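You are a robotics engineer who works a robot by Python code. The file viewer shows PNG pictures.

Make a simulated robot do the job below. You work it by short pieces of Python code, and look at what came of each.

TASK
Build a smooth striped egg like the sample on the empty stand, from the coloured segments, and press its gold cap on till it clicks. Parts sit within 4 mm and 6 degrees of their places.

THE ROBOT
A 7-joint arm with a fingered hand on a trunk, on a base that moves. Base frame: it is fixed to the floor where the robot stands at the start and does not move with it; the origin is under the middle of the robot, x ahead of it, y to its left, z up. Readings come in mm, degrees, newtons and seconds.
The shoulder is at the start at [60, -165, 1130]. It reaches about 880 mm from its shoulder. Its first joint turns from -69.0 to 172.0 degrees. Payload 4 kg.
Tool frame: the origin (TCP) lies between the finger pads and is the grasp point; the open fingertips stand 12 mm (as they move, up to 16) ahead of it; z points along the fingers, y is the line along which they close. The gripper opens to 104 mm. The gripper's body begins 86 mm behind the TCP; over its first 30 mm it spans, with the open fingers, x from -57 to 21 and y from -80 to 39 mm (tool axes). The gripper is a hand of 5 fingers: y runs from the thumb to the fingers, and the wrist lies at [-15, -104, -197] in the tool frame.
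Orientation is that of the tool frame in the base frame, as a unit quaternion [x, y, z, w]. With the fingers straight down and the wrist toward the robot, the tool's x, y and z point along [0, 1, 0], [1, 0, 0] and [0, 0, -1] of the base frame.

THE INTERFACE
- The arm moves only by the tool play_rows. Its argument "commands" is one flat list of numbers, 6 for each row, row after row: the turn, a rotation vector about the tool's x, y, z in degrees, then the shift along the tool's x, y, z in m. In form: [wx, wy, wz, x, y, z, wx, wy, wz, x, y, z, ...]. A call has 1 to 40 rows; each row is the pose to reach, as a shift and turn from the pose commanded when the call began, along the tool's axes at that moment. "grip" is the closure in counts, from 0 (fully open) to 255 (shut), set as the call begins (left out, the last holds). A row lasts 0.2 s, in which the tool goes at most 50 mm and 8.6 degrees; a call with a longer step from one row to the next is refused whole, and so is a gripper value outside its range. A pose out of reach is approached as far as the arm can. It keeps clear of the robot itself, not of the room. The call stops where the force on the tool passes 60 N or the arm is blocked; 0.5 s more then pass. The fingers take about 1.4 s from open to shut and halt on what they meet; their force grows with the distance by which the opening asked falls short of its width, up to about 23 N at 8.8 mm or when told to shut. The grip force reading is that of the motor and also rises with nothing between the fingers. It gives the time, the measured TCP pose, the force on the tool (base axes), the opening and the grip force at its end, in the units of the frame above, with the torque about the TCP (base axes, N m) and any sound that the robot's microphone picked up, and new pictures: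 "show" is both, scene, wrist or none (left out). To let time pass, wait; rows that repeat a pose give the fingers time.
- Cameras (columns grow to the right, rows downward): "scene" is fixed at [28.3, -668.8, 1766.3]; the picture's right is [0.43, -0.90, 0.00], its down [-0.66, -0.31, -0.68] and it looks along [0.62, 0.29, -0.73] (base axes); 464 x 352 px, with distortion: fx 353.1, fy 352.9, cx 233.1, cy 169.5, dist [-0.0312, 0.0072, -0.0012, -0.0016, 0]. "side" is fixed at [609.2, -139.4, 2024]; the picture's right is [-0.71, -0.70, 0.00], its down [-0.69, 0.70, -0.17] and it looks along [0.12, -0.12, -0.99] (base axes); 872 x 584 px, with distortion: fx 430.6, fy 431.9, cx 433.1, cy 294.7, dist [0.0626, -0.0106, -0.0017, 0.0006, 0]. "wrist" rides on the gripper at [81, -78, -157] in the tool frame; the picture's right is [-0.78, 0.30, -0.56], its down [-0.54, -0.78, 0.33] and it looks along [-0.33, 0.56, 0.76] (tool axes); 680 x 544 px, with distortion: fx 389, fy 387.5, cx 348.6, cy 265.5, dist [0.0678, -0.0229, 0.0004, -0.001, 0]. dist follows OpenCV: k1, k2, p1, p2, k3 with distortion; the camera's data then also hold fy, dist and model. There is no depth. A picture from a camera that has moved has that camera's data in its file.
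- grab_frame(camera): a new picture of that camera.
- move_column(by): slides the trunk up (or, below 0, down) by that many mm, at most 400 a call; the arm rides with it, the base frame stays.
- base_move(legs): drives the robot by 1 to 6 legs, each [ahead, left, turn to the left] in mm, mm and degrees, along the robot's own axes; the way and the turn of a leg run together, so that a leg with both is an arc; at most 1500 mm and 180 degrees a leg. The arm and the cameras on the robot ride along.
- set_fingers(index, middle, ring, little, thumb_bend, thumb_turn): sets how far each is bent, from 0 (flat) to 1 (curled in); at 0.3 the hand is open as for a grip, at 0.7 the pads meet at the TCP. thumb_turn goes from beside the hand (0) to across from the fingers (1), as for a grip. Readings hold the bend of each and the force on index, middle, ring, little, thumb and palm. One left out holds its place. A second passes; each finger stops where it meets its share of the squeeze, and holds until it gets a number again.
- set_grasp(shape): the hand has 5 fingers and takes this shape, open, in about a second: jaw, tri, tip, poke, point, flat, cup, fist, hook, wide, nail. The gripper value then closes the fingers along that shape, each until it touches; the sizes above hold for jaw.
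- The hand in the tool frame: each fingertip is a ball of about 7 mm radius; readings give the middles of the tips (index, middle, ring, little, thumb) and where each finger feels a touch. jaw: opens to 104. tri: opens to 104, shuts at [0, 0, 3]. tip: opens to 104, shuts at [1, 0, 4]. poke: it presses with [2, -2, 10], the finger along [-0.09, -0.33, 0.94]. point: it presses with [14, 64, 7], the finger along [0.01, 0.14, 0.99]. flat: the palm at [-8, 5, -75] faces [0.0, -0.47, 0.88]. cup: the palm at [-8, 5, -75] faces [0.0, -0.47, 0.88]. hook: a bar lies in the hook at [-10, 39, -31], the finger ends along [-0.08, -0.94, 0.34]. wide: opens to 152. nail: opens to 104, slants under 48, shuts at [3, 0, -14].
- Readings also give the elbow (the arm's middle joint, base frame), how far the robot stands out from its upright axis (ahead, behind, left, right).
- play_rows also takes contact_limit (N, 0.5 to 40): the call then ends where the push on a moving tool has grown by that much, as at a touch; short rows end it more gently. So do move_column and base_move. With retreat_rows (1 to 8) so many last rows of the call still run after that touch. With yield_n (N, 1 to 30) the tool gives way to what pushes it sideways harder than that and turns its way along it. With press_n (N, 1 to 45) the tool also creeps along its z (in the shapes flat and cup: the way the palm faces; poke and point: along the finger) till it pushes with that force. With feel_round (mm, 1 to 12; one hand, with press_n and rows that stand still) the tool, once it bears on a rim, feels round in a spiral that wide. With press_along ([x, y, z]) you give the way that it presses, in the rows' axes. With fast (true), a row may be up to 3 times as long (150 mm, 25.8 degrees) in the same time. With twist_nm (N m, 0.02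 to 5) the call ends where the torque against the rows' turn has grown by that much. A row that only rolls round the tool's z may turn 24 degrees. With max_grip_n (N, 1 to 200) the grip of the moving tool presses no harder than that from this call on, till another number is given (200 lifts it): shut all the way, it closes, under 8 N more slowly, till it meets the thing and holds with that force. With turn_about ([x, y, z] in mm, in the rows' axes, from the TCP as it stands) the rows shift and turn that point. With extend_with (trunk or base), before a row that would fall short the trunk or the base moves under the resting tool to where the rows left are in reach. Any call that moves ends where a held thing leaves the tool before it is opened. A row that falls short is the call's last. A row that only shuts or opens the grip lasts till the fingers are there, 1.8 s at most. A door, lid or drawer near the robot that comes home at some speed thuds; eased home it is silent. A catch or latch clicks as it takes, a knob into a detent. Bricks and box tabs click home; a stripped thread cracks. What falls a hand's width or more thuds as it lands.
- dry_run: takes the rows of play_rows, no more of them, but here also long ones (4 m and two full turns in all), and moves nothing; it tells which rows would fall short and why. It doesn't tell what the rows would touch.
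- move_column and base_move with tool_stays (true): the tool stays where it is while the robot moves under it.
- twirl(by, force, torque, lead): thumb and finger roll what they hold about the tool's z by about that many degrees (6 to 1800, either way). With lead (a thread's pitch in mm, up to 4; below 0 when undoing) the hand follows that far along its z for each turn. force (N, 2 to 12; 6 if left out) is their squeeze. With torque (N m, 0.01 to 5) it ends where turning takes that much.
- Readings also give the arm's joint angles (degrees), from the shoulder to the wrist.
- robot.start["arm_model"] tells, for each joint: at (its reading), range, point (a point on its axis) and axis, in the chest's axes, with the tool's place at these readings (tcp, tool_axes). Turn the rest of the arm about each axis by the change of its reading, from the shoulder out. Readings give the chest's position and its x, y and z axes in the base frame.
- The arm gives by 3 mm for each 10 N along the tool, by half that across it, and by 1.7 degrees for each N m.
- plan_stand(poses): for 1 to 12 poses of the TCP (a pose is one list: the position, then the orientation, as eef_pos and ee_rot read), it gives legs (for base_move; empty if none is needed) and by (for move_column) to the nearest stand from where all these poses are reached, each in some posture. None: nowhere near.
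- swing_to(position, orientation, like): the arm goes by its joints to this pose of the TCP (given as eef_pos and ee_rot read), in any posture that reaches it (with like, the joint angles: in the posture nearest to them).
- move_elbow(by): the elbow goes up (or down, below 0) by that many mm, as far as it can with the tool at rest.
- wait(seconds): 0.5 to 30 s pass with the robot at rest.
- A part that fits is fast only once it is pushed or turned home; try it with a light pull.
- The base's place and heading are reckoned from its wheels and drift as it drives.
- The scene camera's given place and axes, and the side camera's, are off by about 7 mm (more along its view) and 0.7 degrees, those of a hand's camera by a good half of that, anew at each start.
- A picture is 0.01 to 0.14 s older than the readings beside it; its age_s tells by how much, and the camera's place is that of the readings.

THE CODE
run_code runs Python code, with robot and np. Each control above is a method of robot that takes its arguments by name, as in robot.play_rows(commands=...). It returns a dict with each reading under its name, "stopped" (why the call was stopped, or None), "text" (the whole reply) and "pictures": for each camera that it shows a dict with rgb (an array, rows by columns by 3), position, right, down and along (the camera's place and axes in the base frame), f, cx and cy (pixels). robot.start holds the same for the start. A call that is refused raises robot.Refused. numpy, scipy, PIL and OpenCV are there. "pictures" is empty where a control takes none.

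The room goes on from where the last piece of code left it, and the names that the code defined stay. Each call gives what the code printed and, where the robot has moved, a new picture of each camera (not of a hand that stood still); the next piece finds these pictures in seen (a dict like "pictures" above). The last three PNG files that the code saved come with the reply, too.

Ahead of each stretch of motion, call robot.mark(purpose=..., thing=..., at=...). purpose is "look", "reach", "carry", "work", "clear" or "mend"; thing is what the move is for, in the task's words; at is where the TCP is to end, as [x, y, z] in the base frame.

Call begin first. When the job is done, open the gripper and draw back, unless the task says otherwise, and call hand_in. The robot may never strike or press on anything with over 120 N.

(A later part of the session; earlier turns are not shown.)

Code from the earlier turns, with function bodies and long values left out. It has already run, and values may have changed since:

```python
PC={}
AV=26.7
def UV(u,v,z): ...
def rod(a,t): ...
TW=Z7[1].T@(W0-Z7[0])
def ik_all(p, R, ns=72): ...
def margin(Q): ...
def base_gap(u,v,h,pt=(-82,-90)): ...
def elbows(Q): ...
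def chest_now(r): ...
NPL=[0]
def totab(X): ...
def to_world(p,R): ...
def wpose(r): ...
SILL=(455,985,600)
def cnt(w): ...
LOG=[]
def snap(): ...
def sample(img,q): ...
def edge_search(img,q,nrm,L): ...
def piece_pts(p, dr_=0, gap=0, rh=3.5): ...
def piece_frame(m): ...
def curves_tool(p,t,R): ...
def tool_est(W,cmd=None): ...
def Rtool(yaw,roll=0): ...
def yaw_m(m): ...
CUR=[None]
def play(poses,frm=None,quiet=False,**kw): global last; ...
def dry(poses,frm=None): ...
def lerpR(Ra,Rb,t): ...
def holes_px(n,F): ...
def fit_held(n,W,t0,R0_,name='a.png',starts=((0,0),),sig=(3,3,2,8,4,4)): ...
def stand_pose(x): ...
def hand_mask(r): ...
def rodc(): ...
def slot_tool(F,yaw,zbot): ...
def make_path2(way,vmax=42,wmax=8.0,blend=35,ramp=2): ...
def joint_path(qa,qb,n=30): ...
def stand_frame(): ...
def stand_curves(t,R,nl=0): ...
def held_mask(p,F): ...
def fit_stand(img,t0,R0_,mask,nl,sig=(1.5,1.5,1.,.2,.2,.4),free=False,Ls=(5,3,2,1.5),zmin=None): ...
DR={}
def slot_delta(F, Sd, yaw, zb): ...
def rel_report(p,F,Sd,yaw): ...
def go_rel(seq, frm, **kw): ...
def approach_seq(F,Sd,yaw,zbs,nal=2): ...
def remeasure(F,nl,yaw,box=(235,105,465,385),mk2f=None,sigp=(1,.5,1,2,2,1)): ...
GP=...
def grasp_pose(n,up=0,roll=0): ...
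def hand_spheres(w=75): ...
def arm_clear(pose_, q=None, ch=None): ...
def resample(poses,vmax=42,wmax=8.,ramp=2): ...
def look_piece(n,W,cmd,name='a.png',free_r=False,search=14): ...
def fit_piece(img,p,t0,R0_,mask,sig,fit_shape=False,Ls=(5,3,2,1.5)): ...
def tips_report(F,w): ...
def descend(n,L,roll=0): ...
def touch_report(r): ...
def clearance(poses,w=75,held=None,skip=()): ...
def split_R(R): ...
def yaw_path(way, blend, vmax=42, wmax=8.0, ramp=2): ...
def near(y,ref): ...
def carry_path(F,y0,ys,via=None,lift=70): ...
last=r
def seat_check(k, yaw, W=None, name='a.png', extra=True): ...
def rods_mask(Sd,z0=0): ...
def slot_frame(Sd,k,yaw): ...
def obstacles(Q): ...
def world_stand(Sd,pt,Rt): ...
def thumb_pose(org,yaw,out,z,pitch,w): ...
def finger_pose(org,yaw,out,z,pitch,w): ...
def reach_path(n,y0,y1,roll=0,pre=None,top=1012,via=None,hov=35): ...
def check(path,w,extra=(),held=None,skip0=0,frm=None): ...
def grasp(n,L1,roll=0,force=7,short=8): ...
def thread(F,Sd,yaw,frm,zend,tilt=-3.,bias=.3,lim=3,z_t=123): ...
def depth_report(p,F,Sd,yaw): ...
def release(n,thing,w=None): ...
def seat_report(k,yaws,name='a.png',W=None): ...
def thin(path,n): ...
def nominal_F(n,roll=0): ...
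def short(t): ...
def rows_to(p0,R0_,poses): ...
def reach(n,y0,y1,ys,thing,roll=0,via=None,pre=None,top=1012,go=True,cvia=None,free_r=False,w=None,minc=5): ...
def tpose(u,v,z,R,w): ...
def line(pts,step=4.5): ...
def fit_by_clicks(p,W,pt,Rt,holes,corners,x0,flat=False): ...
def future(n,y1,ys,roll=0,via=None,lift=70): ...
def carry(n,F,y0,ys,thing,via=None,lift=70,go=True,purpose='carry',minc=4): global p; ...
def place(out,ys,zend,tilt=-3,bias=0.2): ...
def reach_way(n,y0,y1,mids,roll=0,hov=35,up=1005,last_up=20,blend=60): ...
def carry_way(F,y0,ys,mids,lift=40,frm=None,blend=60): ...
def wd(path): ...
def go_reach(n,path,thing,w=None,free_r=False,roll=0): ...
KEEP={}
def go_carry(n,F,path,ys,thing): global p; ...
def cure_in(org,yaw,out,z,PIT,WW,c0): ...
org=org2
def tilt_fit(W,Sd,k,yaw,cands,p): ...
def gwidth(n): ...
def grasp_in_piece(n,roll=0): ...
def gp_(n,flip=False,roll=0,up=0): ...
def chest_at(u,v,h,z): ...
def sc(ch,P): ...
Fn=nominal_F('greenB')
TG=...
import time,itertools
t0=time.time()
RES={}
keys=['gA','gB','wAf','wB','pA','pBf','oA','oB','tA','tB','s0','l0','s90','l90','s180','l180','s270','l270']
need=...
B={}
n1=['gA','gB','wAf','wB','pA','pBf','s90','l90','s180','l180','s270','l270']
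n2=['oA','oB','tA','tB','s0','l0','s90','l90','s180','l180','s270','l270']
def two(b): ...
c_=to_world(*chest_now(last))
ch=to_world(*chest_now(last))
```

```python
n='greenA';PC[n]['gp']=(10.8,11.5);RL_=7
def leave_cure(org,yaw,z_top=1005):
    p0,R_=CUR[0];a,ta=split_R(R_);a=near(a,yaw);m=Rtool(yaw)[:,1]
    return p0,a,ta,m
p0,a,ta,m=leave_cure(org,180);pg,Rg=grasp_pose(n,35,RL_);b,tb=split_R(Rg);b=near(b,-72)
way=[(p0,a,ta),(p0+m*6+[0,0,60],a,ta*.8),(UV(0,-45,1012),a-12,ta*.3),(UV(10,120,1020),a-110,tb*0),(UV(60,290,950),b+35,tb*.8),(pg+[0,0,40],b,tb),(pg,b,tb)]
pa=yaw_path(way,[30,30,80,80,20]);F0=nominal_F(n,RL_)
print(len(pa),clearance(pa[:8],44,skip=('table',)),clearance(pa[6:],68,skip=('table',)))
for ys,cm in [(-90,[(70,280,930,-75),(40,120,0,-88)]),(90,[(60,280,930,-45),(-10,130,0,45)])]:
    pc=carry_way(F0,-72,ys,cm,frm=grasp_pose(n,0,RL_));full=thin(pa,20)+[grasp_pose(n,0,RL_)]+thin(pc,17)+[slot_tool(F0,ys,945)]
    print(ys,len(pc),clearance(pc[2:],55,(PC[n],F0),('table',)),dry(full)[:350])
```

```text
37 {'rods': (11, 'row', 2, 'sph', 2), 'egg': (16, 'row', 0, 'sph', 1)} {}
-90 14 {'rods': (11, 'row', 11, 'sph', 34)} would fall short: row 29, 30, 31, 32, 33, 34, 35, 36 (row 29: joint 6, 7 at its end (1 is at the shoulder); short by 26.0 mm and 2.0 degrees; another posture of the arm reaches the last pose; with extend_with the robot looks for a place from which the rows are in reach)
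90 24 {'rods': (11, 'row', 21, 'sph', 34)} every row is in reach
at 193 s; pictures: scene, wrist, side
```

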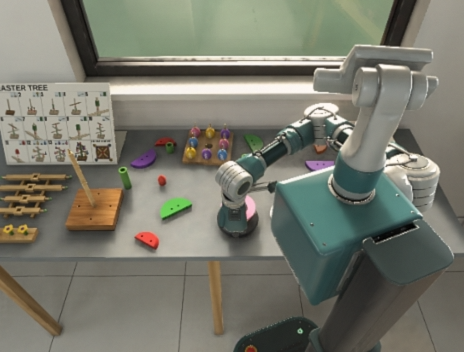

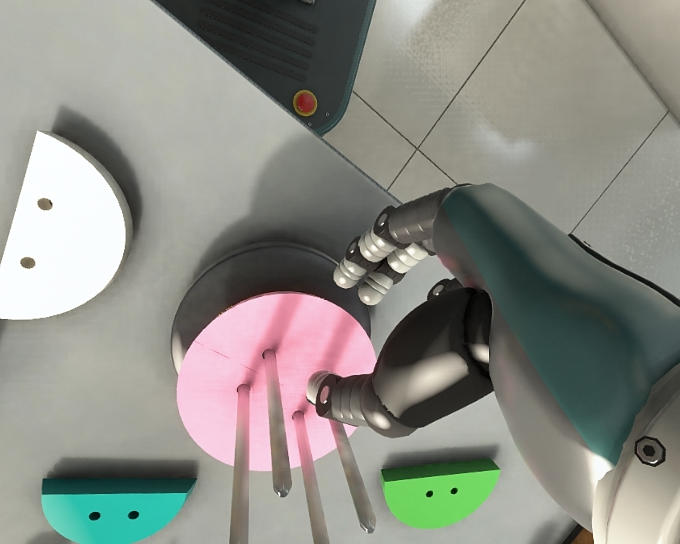

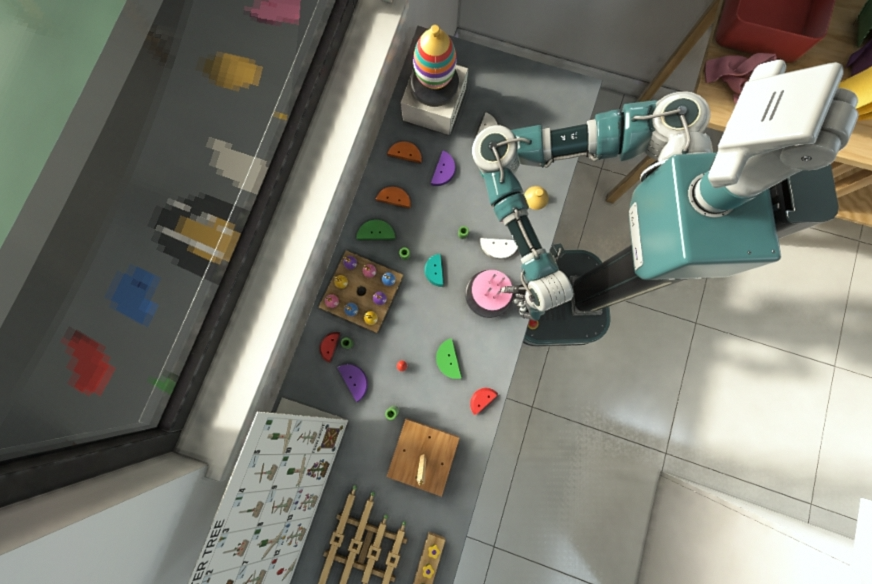

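```python
cl=clearance(pa[:10],68,skip=('table',));print(cl,dry(pa)[:30])
if cl['rods'][0]>=4: L1=go_reach(n,pa,'green segment',free_r=True,roll=RL_);print(PC[n]['dr'])
```

```text
{'rods': (6, 'row', 0, 'sph', 2), 'egg': (21, 'row', 0, 'sph', 1)} every row is in reach
t 201.5 stop None tcp [ 77.7 368.5 850.6] yaw -70.4 err [1.3 1.7 1.7] F [0.2, 0.2, 0.0] w 68.8 ff [0.0, 0.0, 0.0, 0.1, 0.0, 0.1] q [ 65   1 -61  35  18 -97 122] {}
elbow [ 218.   72. 1091.]
greenA holes 2 shift [-0.3 -0.3 -0.4] dyaw -0.27 shape [-0.18  0.02 -0.01] n 101 101 med 0.08 sd [0.23 0.18 0.52]
-0.18291768610169545
at 201 s; pictures: scene, wrist, side, c.png
```

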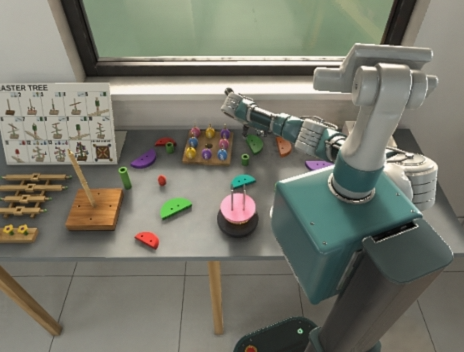

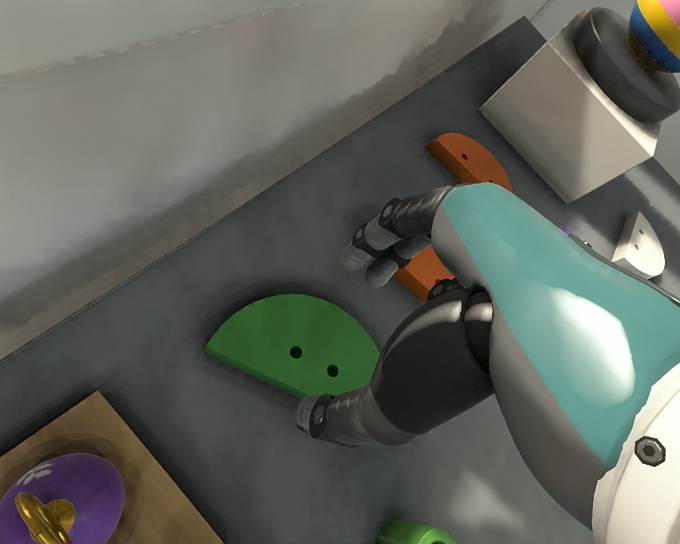

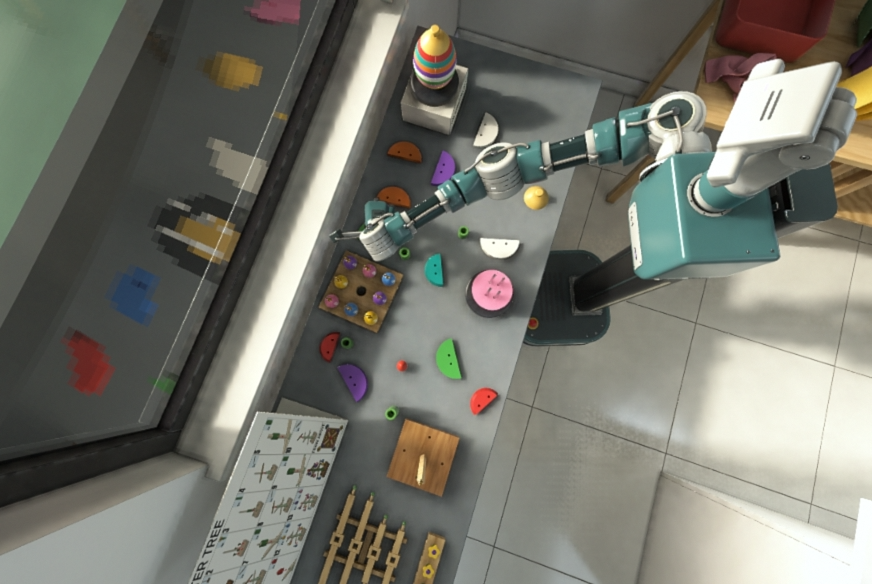

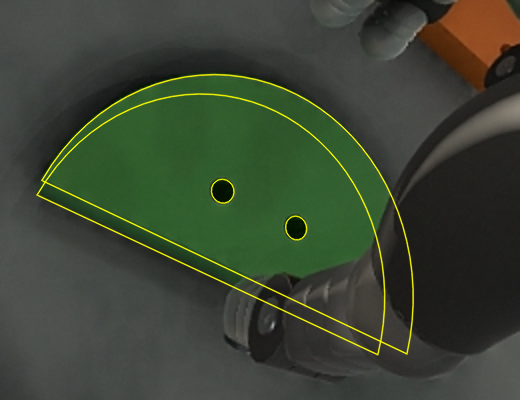

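```python
PC['greenB']['dr']=PC[n]['dr'];DR[4]=PC[n]['dr']
Wk=snap();KEEP['greenA_hov']=(Wk,)+tool_est(Wk,CUR[0])
print(dry([grasp_pose(n,0,RL_)])[:100])
FH=grasp(n,L1,RL_,force=8,short=11)
pc=carry_way(FH,-72,90,[(60,280,930,-45),(-10,130,0,45)]);print(len(pc),clearance(pc[2:],55,(PC[n],FH),('table',)),dry(pc+[slot_tool(FH,90,945)])[:200])
```

```text
every row is in reach
t 203.9 stop None tcp [ 77.1 367.  814.6] yaw -70.7 err [0.1 1.8 1.2] F [0.6, -0.7, 0.2] w 68.8 ff [0.0, 0.0, 0.1, 0.1, 0.0, 0.0] q [ 66  -1 -72  27  27 -90 125] {}
greenA holes 2 shift [0.9 0.3 0.6] dyaw -0.11 shape [0.07 0.01 0.  ] n 101 101 med 0.08 sd [0.15 0.14 0.31]
finger heights [np.float64(11.7), np.float64(9.7), np.float64(11.3)] thumb x,y [-0.1 -7.9]
t 206.0 stop None tcp [ 77.3 366.9 814.3] yaw -70.5 err [-0.4  2.3  0.8] F [0.0, 0.3, 0.8] w 49.0 ff [3.9, 3.7, 0.0, 0.0, 7.6, 0.0] q [ 66  -1 -72  27  26 -90 124] {'mean force': [-0.02, 0.39, 0.33], 'touch': [[7.8, 25.3, 3.3], [-8.2, 25.8, 2.2], None, None, [0.5, -28.4, 3.4]]}
 touch 0 [7.8, 25.3, 3.3] dist 5.4 down -6.0; touch 1 [-8.2, 25.8, 2.2] dist 5.2 down -18.0; touch 4 [0.5, -28.4, 3.4] dist 4.0 down -3.0;
held [  0.3 -28.3  -1. ] turned [ 0.1  0.7 -0.5] 79 79
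finger heights [np.float64(10.8), np.float64(9.1), np.float64(10.5)] thumb x,y [ 0.1 -3.1]
24 {'rods': (11, 'row', 21, 'sph', 34)} every row is in reach
at 206 s; pictures: scene, wrist, side, b.png
```

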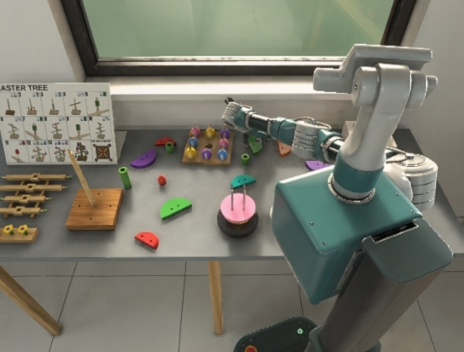

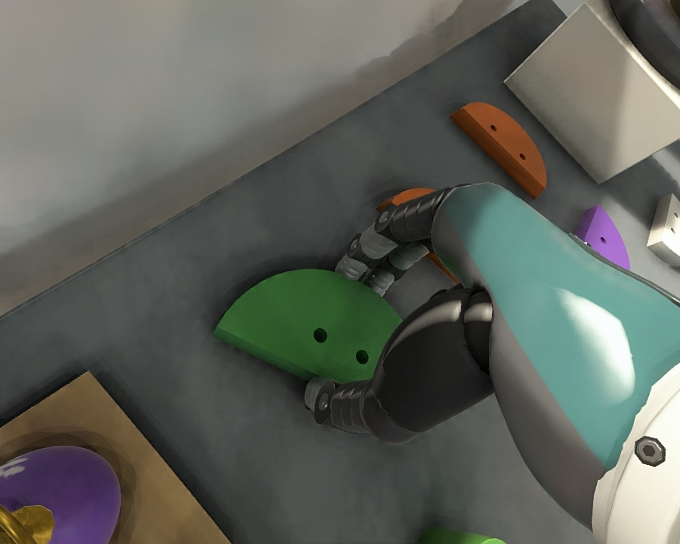

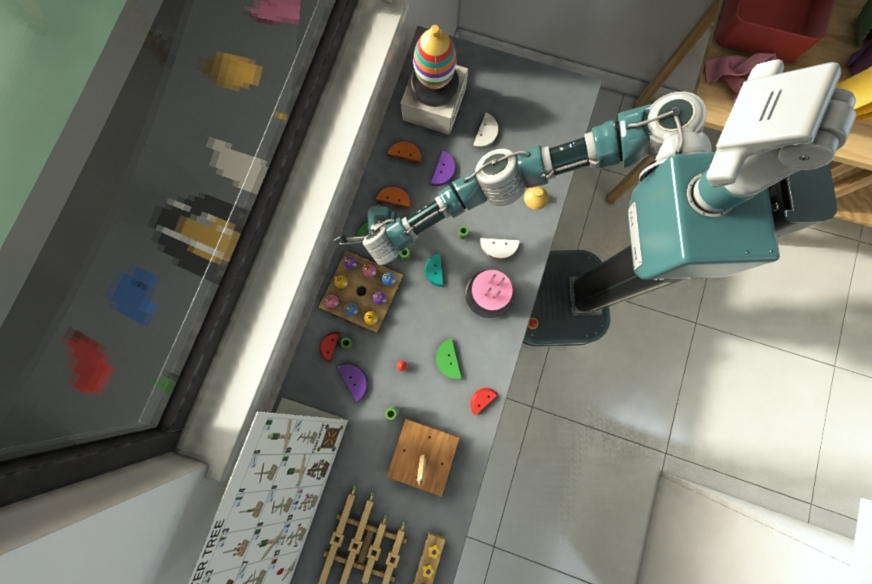

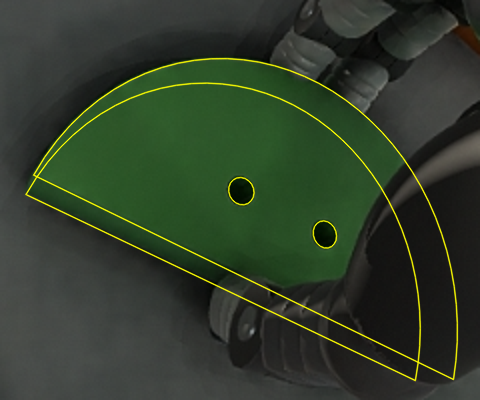

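```python
out=go_carry(n,FH,pc,90,'green segment')
if out: o2=place(out,90,111,tilt=-3,bias=-1.1)
```

```text
t 211.8 stop None tcp [-31.3  -1.8 994.6] yaw 89.3 err [-0.4  1.7  0.3] F [0.0, -1.2, -0.6] w 49.0 ff [4.0, 3.6, 0.1, 0.0, 7.7, 0.0] q [ 71  30 -78 121  70 -63  22] {'touch': [[8.3, 26.2, 3.1], [-8.0, 25.6, 2.9], None, None, [0.6, -28.0, 3.0]]}
 touch 0 [8.3, 26.2, 3.1] dist 4.5 down -11.0; touch 1 [-8.0, 25.6, 2.9] dist 5.3 down -10.0; touch 4 [0.6, -28.0, 3.0] dist 4.4 down -8.0;
held [  0.5 -28.3  -0.9] [ 0.6 -6.3 -0.2] 82 82
stand [ 0.54  1.08  0.06  0.18 -0.17  0.09 -0.15 -0.05] (54, 160) 208 [0.14 0.24 0.59 0.15 0.1  0.12]
holes from tips (along, out, down) [array([ 1.19,  1.54, -8.85]), array([ 1.19,  1.67, -8.96])] tilt [-0.2  0.3  0.3]
t 215.4 stop stopped in row 14: the force on the tool changed by as much as was asked; the commanded pose now lies on the row's line, as far along as the tool got tcp [-28.2   0.5 961.7] yaw 89.9 err [1.  1.2 0.6] F [-0.5, 2.1, 1.5] w 48.8 ff [4.9, 4.7, 0.1, 0.0, 6.7, 0.0] q [ 66  33 -80 121  66 -58  19] {'touch': [[9.0, 27.0, 2.9], [-8.4, 27.5, 3.7], None, None, [0.3, -26.7, 3.3]], 'stopped in row 14': "the force on the tool changed by as much as was asked; the commanded pose now lies on the row's line, as far along as the tool got"}
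 touch 0 [9.0, 27.0, 2.9] dist 5.6 down -10.0; touch 1 [-8.4, 27.5, 3.7] dist 4.3 down -5.0; touch 4 [0.3, -26.7, 3.3] dist 7.0 down 6.0;
held [  0.9 -27.4  -1.4] [ 1.1 -5.1  0.2] 82 76
stand [-0.27  1.79 -1.22  0.02 -0.23 -0.34  0.11 -0.  ] (51, 110) 148 [0.2  0.28 0.65 0.14 0.12 0.18]
holes from tips (along, out, down) [array([ 0.62, -0.37, 22.86]), array([ 0.62, -0.48, 22.37])] tilt [-2.4  1.2 -0.2]
hole offsets top [array([ 0.3, -0.9]), array([ 0.3, -1.1])] bottom [array([ 0.6, -0.4]), array([ 0.6, -0.5])]
at 215 s; pictures: scene, wrist, side, a.png
```

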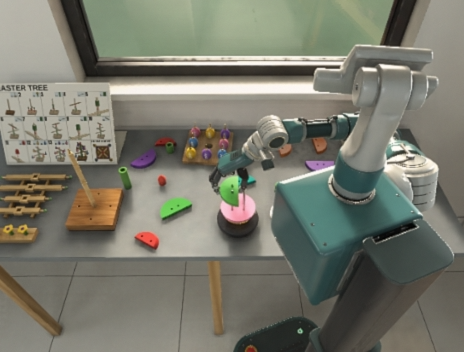

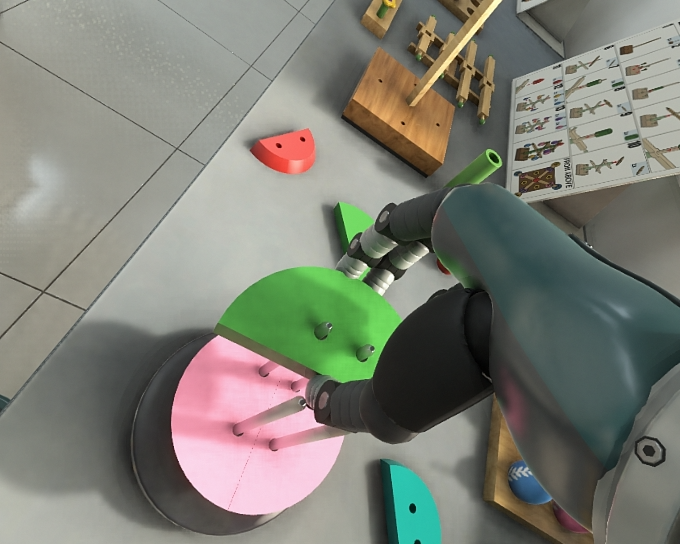

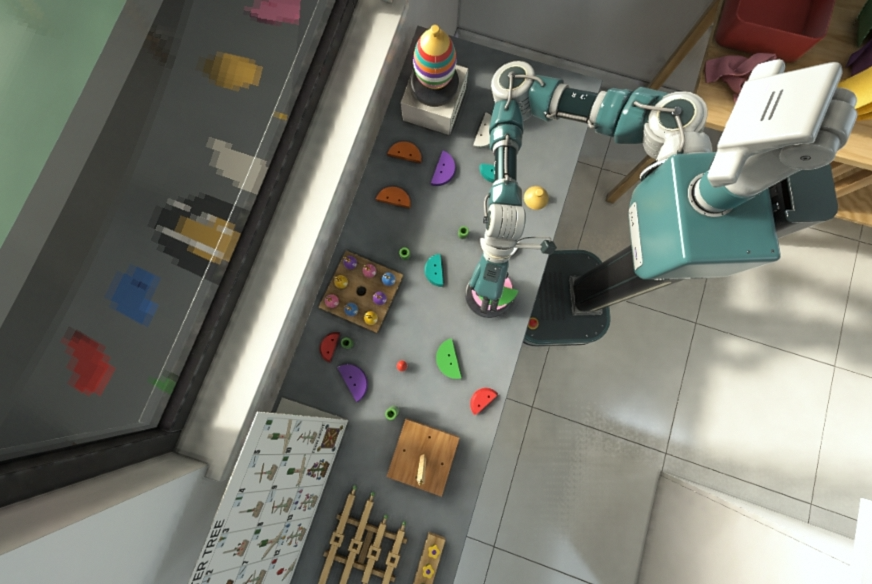

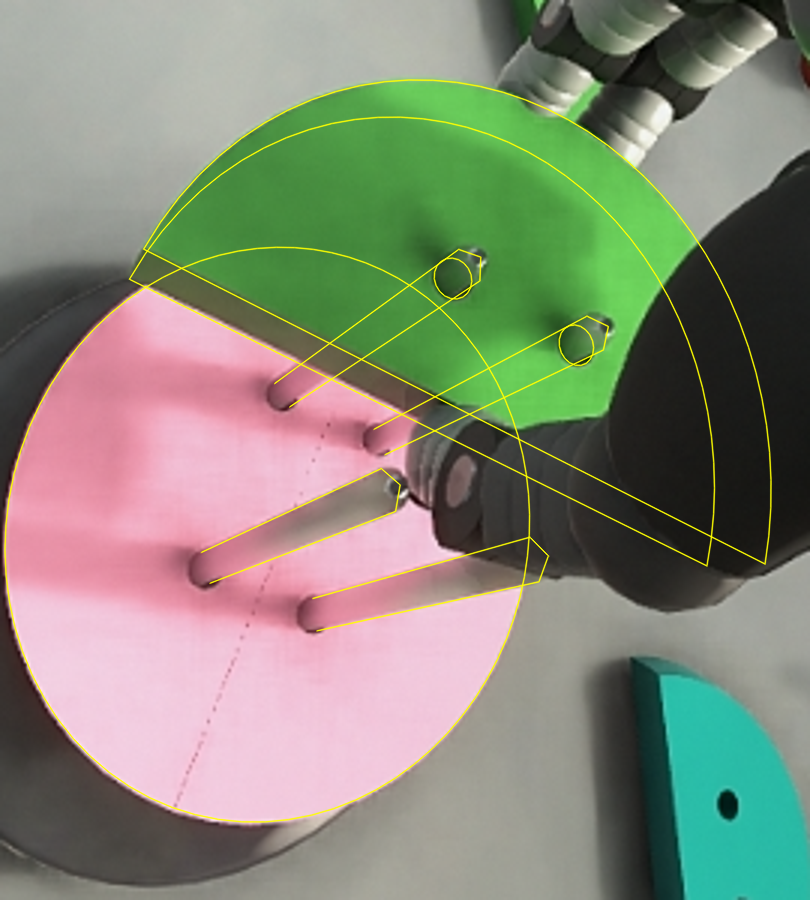

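```python
r=release(n,'green segment',w=gwidth(n)+7);print(r.get('sound'));touch_report(r)
Sd,pt,Rt,ok=seat_report(3,[90]);print(ok,NPL)
```

```text
t 217.0 stop None tcp [-26.9  -1.  961. ] yaw 89.9 err [-0.8 -1.8 -0.7] F [0.3, -0.4, -0.6] w 62.1 ff [0.0, 0.0, 0.0, 0.0, 0.5, 0.0] q [ 66  33 -80 121  66 -58  19] {'mean force': [-0.55, 0.92, 0.25], 'touch': [None, None, None, None, [-7.4, -43.1, -10.2]]}
None
 touch 4 [-7.4, -43.1, -10.2] dist 14.7 down -51.0;
slot 90 inliers seated/caught [88, 48] top middle [ 0.2 -0.  -0.3] tilt [-0.  -0.2 -0.3]
True [7]
at 217 s; pictures: scene, wrist, side, a.png
```

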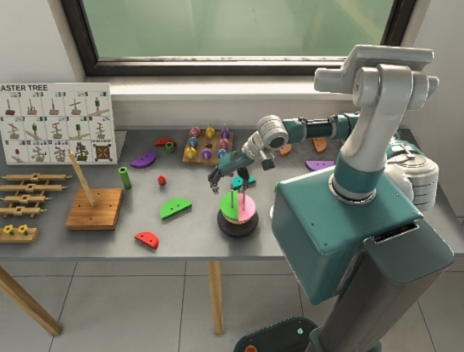

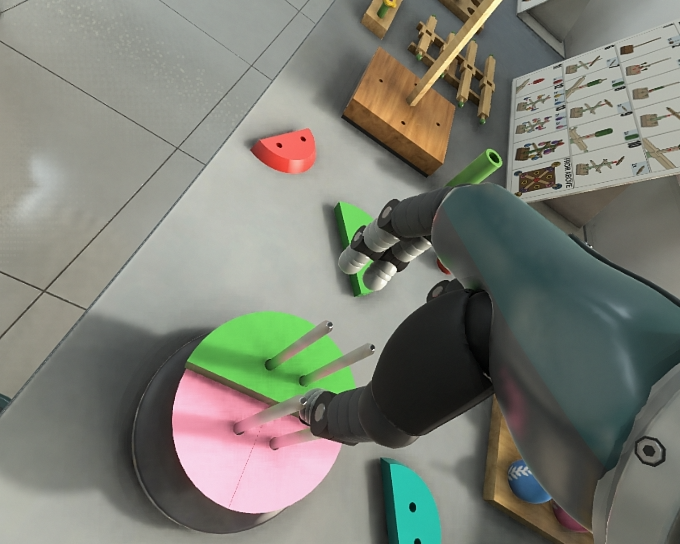

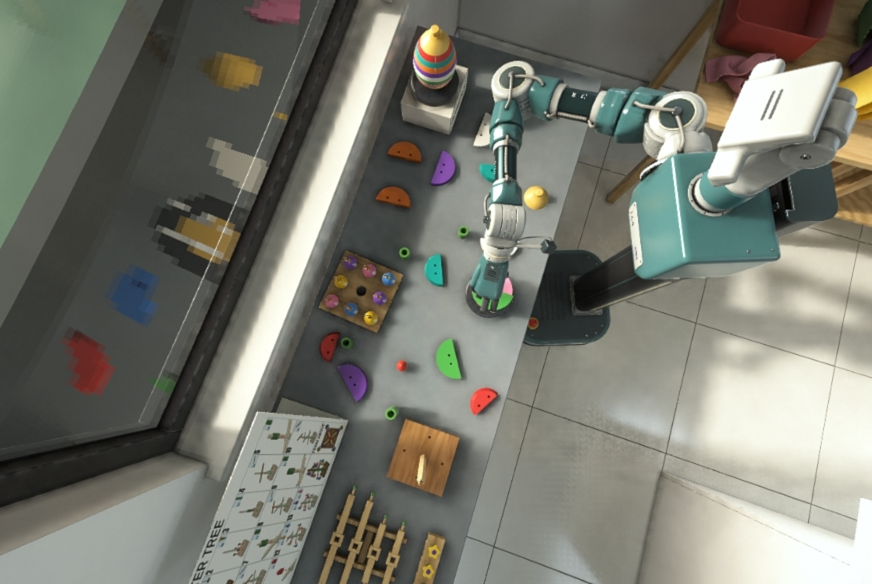

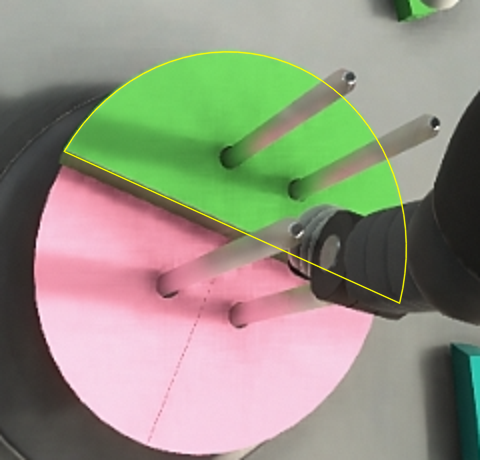

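```python
n='greenB'
print(arm_clear(grasp_pose(n)))
pa=reach_way(n,90,31,[(-120,30,1000,65)],last_up=45);F0=nominal_F(n)
print(len(pa),clearance(pa[2:]+[grasp_pose(n)],68,skip=('table',)))
for cm in ([(-160,50,960,70),(-70,70,0,170)],[(-150,40,980,80),(-40,40,0,200)]):
    pc=carry_way(F0,31,270,cm,frm=grasp_pose(n));full=thin(pa,12)+[grasp_pose(n)]+thin(pc,24)+[slot_tool(F0,270,945)]
    print(len(pc),clearance(pc[2:],55,(PC[n],F0),('table',)),dry(full)[:350])
```

```text
[(957, -1, 'rods'), (973, -17, 'rods'), (1006, -15, 'rods'), (1053, 5, 'rods'), (1107, 25, 'rods'), (1162, 45, 'rods'), (1212, 60, 'rods')]
12 {'rods': (17, 'row', 0, 'sph', 2)}
34 {'rods': (11, 'row', 31, 'sph', 34)} every row is in reach
34 {'rods': (11, 'row', 31, 'sph', 34)} every row is in reach
at 217 s; pictures: scene, wrist, side
```

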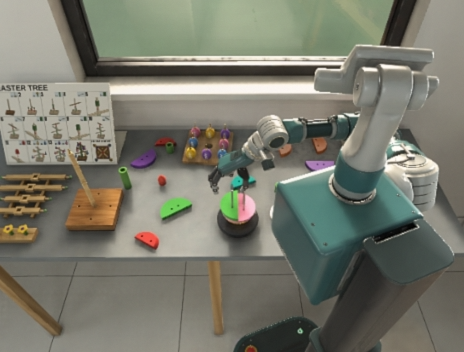

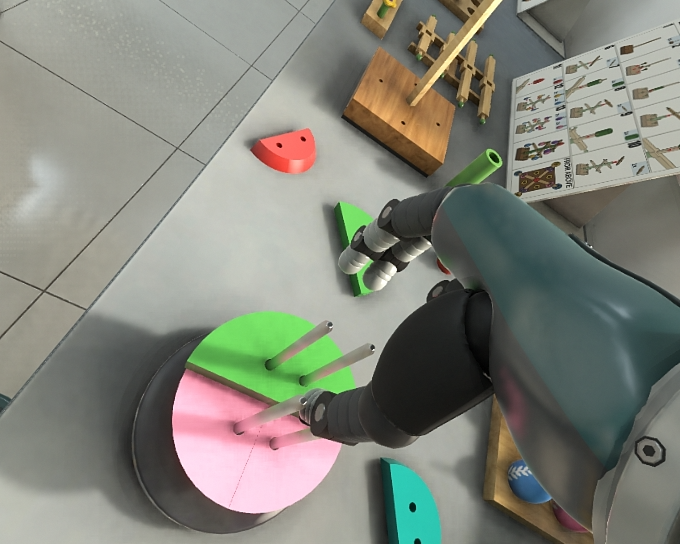

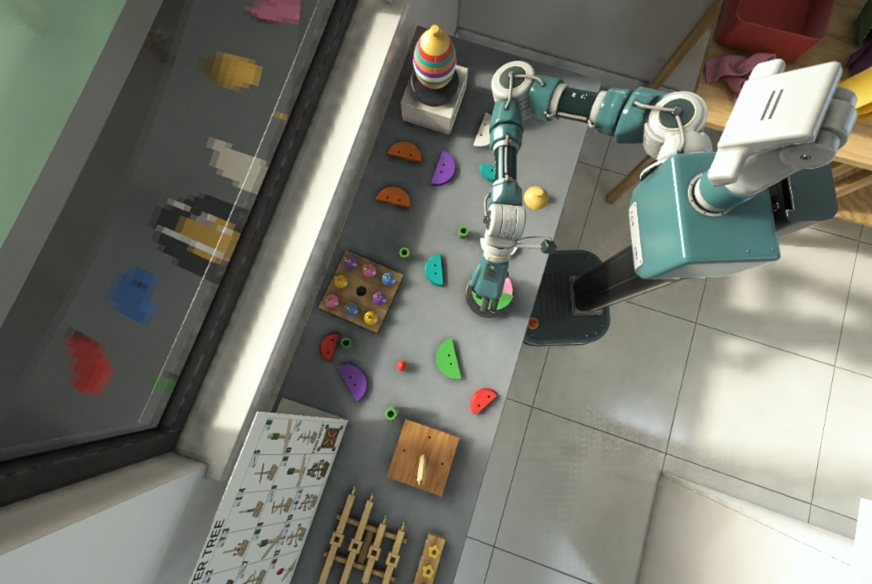

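```python
def descend(n,L,roll=0,wo=None):
    t,R=grasp_in_piece(n,roll);tg=L['t']+L['R']@t;Rg=L['R']@R;up=-L['R'][:,2];H=-tg@up;lat=tg+up*H
    hs=[h for h in np.arange(H-4,6,-4.5)]+[4,2,.8,0];wo=wo or gwidth(n)+13;kw=dict(grip=cnt(wo)) if wo-last['width']>3.5 else {}
    return go_rel([(lat*min(1,(i+1)/3)-up*(H-h),lerpR(np.eye(3),Rg,min(1,(i+1)/3))) for i,h in enumerate(hs)],(L['pt'],L['Rt']),contact_limit=3,**kw)
L1=go_reach(n,pa,'green segment',w=62)
```

```text
t 220.0 stop None tcp [-216.1   53.8  847.7] yaw 31.4 err [-1.6 -0.6 -0.7] F [0.2, 0.8, 0.3] w 62.1 ff [0.0, 0.0, 0.1, 0.1, 0.0, 0.1] q [ 62 -10 -90  74  26 -78  77] {}
elbow [ 162.   32. 1072.]
greenB holes 2 shift [0.5 0.5 0.6] dyaw 0.26 shape [ 0.07  0.   -0.01] n 105 105 med 0.08 sd [0.15 0.14 0.37]
at 220 s; pictures: scene, wrist, side, c.png
```

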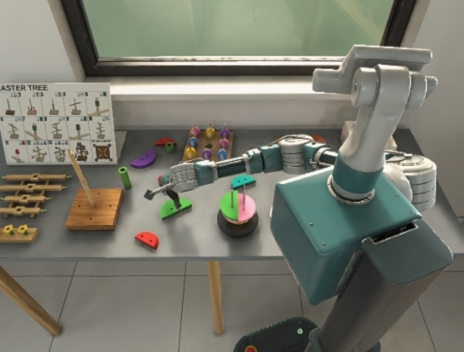

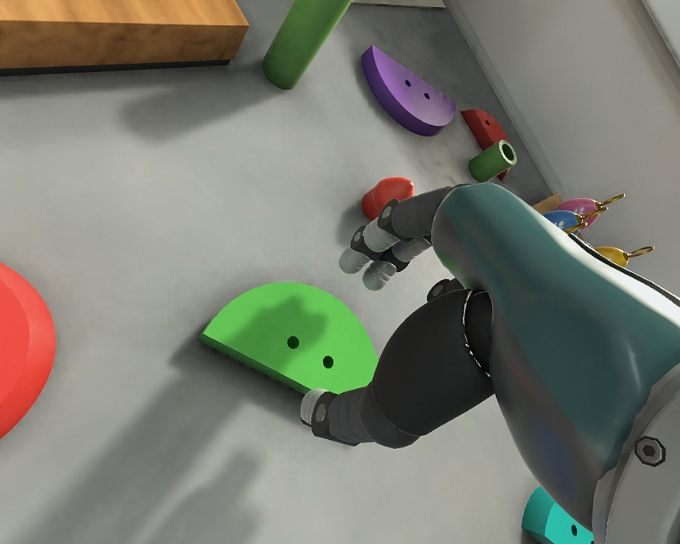

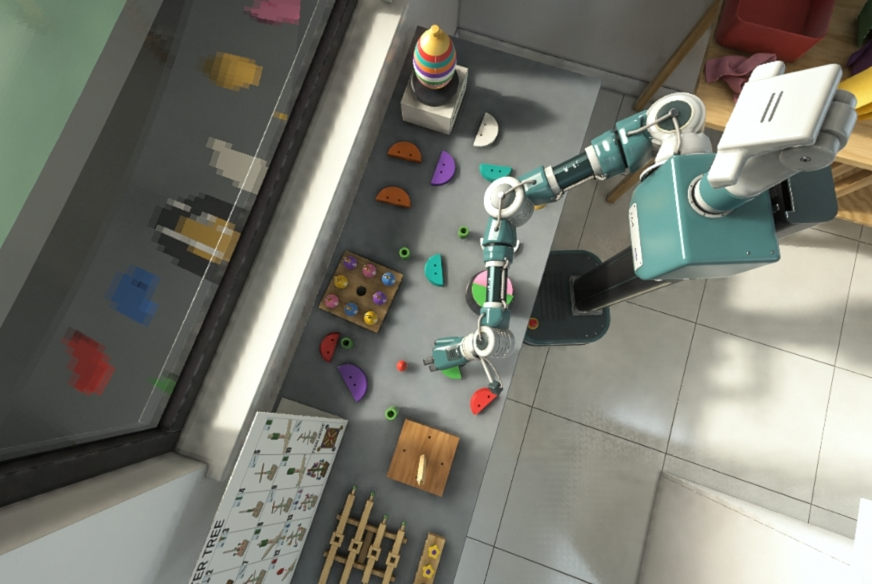

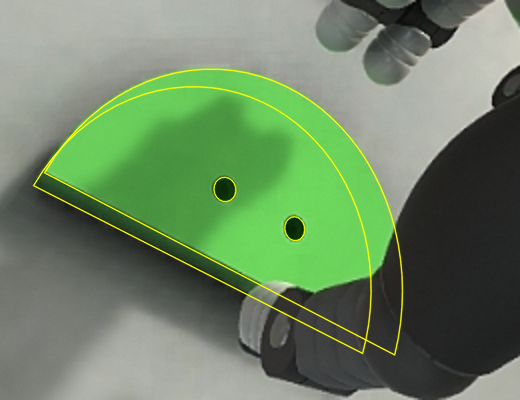

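```python
c0=CUR[0];r=robot.move_elbow(by=70);last=r;LOG.append(r);print(r['stopped'],np.round(r['joint angles']),totab(to_world(np.array(r['elbow']),np.eye(3))[0]).round(),(wpose(r)[0]-c0[0]).round(1))
Wk=snap();KEEP['greenB_hov']=(Wk,)+tool_est(Wk,CUR[0])
L1=look_piece(n,Wk,CUR[0],None)
if r['elbow'][2]>1110:
    FH=grasp(n,L1,force=8,short=11);print('elbow',last['elbow'])
    pc=carry_way(FH,31,270,[(-150,40,980,80),(-40,40,0,200)]);print(len(pc),clearance(pc[2:],55,(PC[n],FH),('table',)),dry(pc+[slot_tool(FH,270,945)])[:200])
```

```text
None [  76.  -12. -107.   74.   41.  -70.   90.] [ 148.   50. 1141.] [-2.3 -0.2 -1.9]
greenB holes 2 shift [0.6 0.2 1. ] dyaw 0.03 shape [ 0.08 -0.   -0.02] n 105 105 med 0.08 sd [0.15 0.14 0.37]
t 223.4 stop None tcp [-214.6   57.2  814. ] yaw 31.5 err [ 1.1 -1.1 -0.4] F [0.9, -0.1, 0.4] w 66.5 ff [0.1, 0.0, 0.1, 0.0, 0.0, 0.0] q [ 60 -10 -93  70  25 -73  79] {}
greenB holes 2 shift [ 0.5 -0.1  1.1] dyaw 0.04 shape [0.11 0.01 0.01] n 103 100 med 0.1 sd [0.15 0.14 0.31]
finger heights [np.float64(9.8), np.float64(10.1), np.float64(11.6)] thumb x,y [-0.6 -7.7]
t 225.9 stop None tcp [-215.2   56.5  813. ] yaw 31.5 err [ 0.4 -1.7 -1.3] F [0.2, 0.3, -0.7] w 49.9 ff [4.1, 2.9, 0.0, 0.1, 7.0, 0.0] q [ 60 -10 -93  70  25 -73  79] {'mean force': [-0.14, 0.01, 0.12], 'touch': [[8.3, 27.7, 2.5], [-8.1, 28.1, 3.1], None, None, [-0.3, -25.5, 3.4]]}
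 touch 0 [8.3, 27.7, 2.5] dist 6.1 down -21.0; touch 1 [-8.1, 28.1, 3.1] dist 4.6 down -9.0; touch 4 [-0.3, -25.5, 3.4] dist 6.7 down 6.0;
held [  0.4 -26.6  -0. ] turned [-0.4  0.2 -0.3] 81 81
finger heights [np.float64(9.3), np.float64(9.7), np.float64(11.6)] thumb x,y [-0.4 -5.4]
elbow [732.0, -525.5, 1062.8]
34 {'rods': (11, 'row', 31, 'sph', 34)} every row is in reach
at 226 s; pictures: scene, wrist, side, b.png
```

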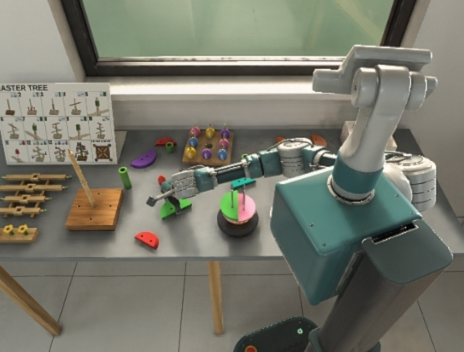

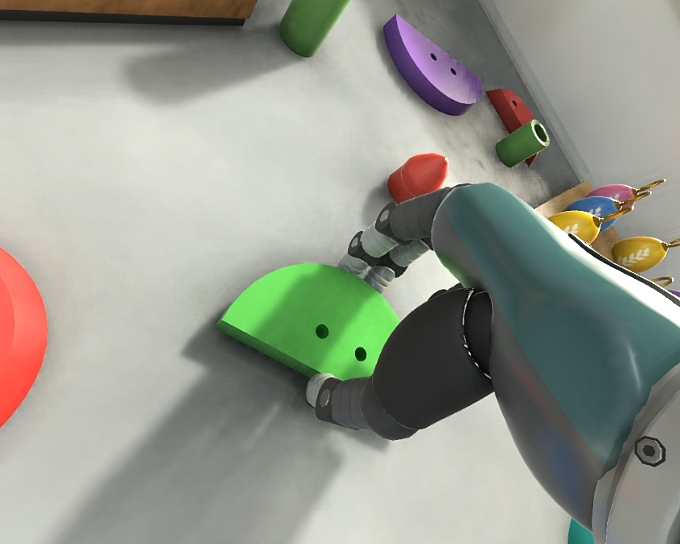

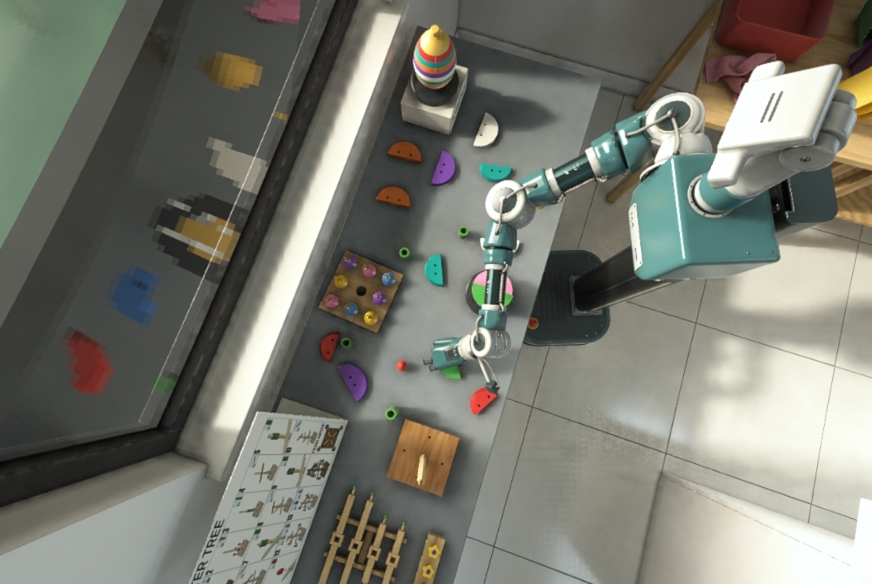

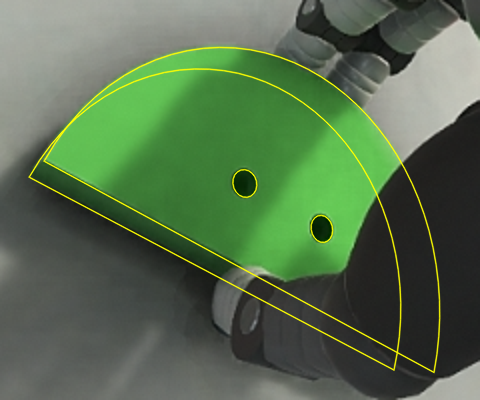

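```python
out=go_carry(n,FH,pc,270,'green segment')
if out: o2=place(out,270,108,tilt=-3,bias=-0.8)
```

```text
t 233.1 stop None tcp [ 26.1  -3.7 994.8] yaw -90.6 err [-0.  -1.   0.2] F [0.0, 0.7, -0.3] w 50.2 ff [3.8, 3.4, 0.0, 0.1, 7.1, 0.0] q [  99    2 -104   99  113 -108 -154] {'touch': [[8.3, 28.3, 4.0], [-7.8, 27.5, 3.1], None, None, [-0.3, -26.5, 2.7]]}
 touch 0 [8.3, 28.3, 4.0] dist 5.2 down -7.0; touch 1 [-7.8, 27.5, 3.1] dist 5.8 down -8.0; touch 4 [-0.3, -26.5, 2.7] dist 4.6 down -5.0;
held [  0.3 -26.4  -0.2] [-0.2 -0.3  0. ] 82 81
stand [-0.84  0.17 -0.53  0.29  0.2  -0.06  0.04  0.05] (39, 159) 180 [0.12 0.26 0.62 0.16 0.1  0.12]
holes from tips (along, out, down) [array([-1.12,  1.6 , -9.93]), array([-1.12,  1.76, -9.49])] tilt [ 0.1 -1.   0.4]
t 236.5 stop None tcp [ 23.5  -1.9 957.4] yaw -90.2 err [ 1.  -0.  -0.4] F [0.2, -2.3, 1.1] w 50.7 ff [4.5, 4.1, 0.1, 0.1, 6.7, 0.0] q [  95   -2 -108   96  110 -108 -154] {'touch': [[8.5, 29.5, 4.1], [-8.3, 29.9, 2.6], None, None, [0.1, -25.4, 2.7]]}
 touch 0 [8.5, 29.5, 4.1] dist 4.4 down 9.0; touch 1 [-8.3, 29.9, 2.6] dist 4.9 down -14.0; touch 4 [0.1, -25.4, 2.7] dist 5.4 down 7.0;
held [  0.5 -26.1  -0.7] [ 0.  -0.3 -0. ] 82 77
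stand [-0.21  0.44  0.74  0.11 -0.11  0.1   0.11  0.04] (33, 111) 129 [0.18 0.31 0.64 0.17 0.11 0.15]
holes from tips (along, out, down) [array([ 0.14, -0.06, 28.6 ]), array([ 0.14,  0.01, 28.52])] tilt [-2.3  0.2  0.2]
hole offsets top [array([ 0.1, -0.6]), array([ 0.1, -0.6])] bottom [array([ 0.1, -0.1]), array([0.1, 0. ])]
at 236 s; pictures: scene, wrist, side, a.png
```

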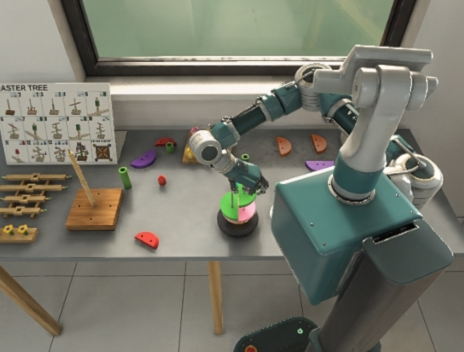

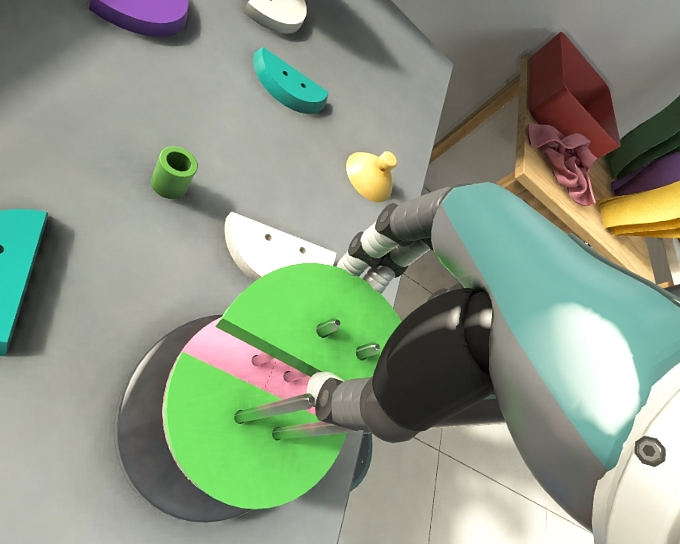

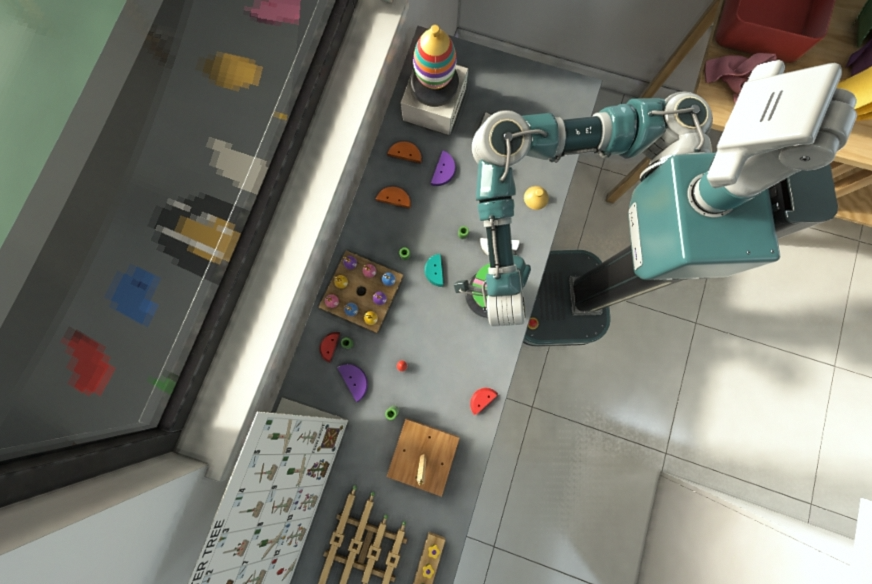

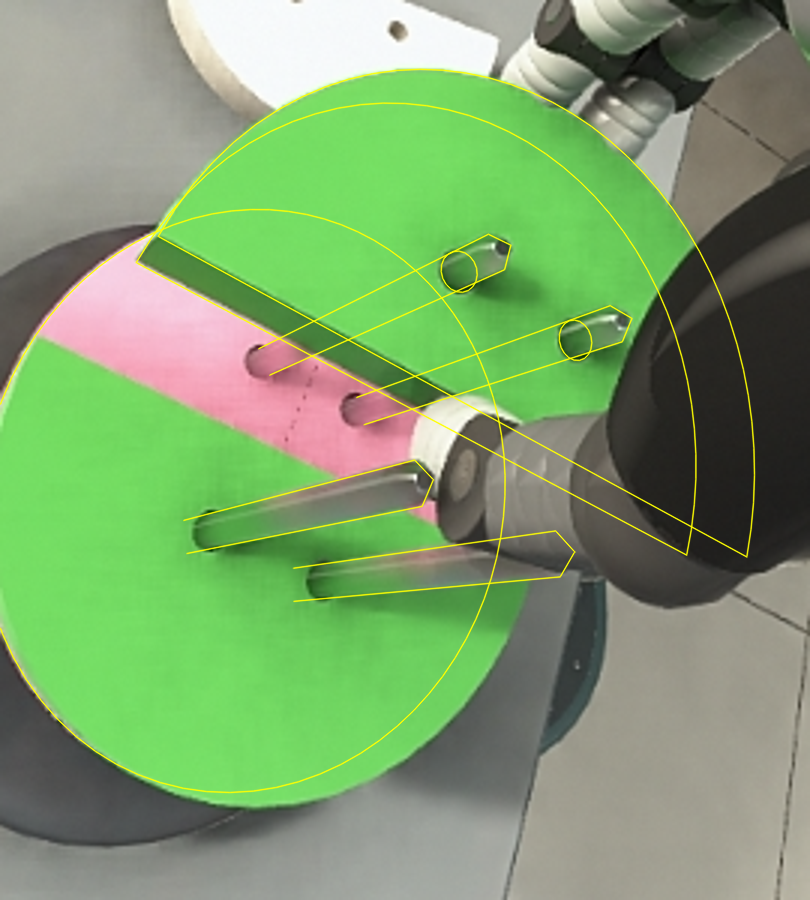

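```python
Wk=snap();KEEP['s270']=(Wk,)+tool_est(Wk,CUR[0])
r=release(n,'green segment',w=gwidth(n)+6);print(r.get('sound'));touch_report(r)
Sd,pt,Rt,ok=seat_report(3,[270,90]);print(ok,NPL)
```

```text
t 237.8 stop None tcp [ 24.1  -4.5 957.1] yaw -90.2 err [-1.1 -1.7 -0.7] F [1.1, -0.6, 0.2] w 60.6 ff [0.0, 0.0, 0.1, 0.0, 0.0, 0.1] q [  95   -2 -108   96  110 -108 -154] {'mean force': [0.49, -0.22, -0.08]}
None

slot 270 inliers seated/caught [85, 19] top middle [-0.3 -0.1 -0.1] tilt [-0.3  0.3 -1. ]
slot 90 inliers seated/caught [70, 53] top middle [-0.9  0.2 -1.5] tilt [ 0.6  0.6 -1.1]
True [8]
at 238 s; pictures: scene, wrist, side, a.png
```

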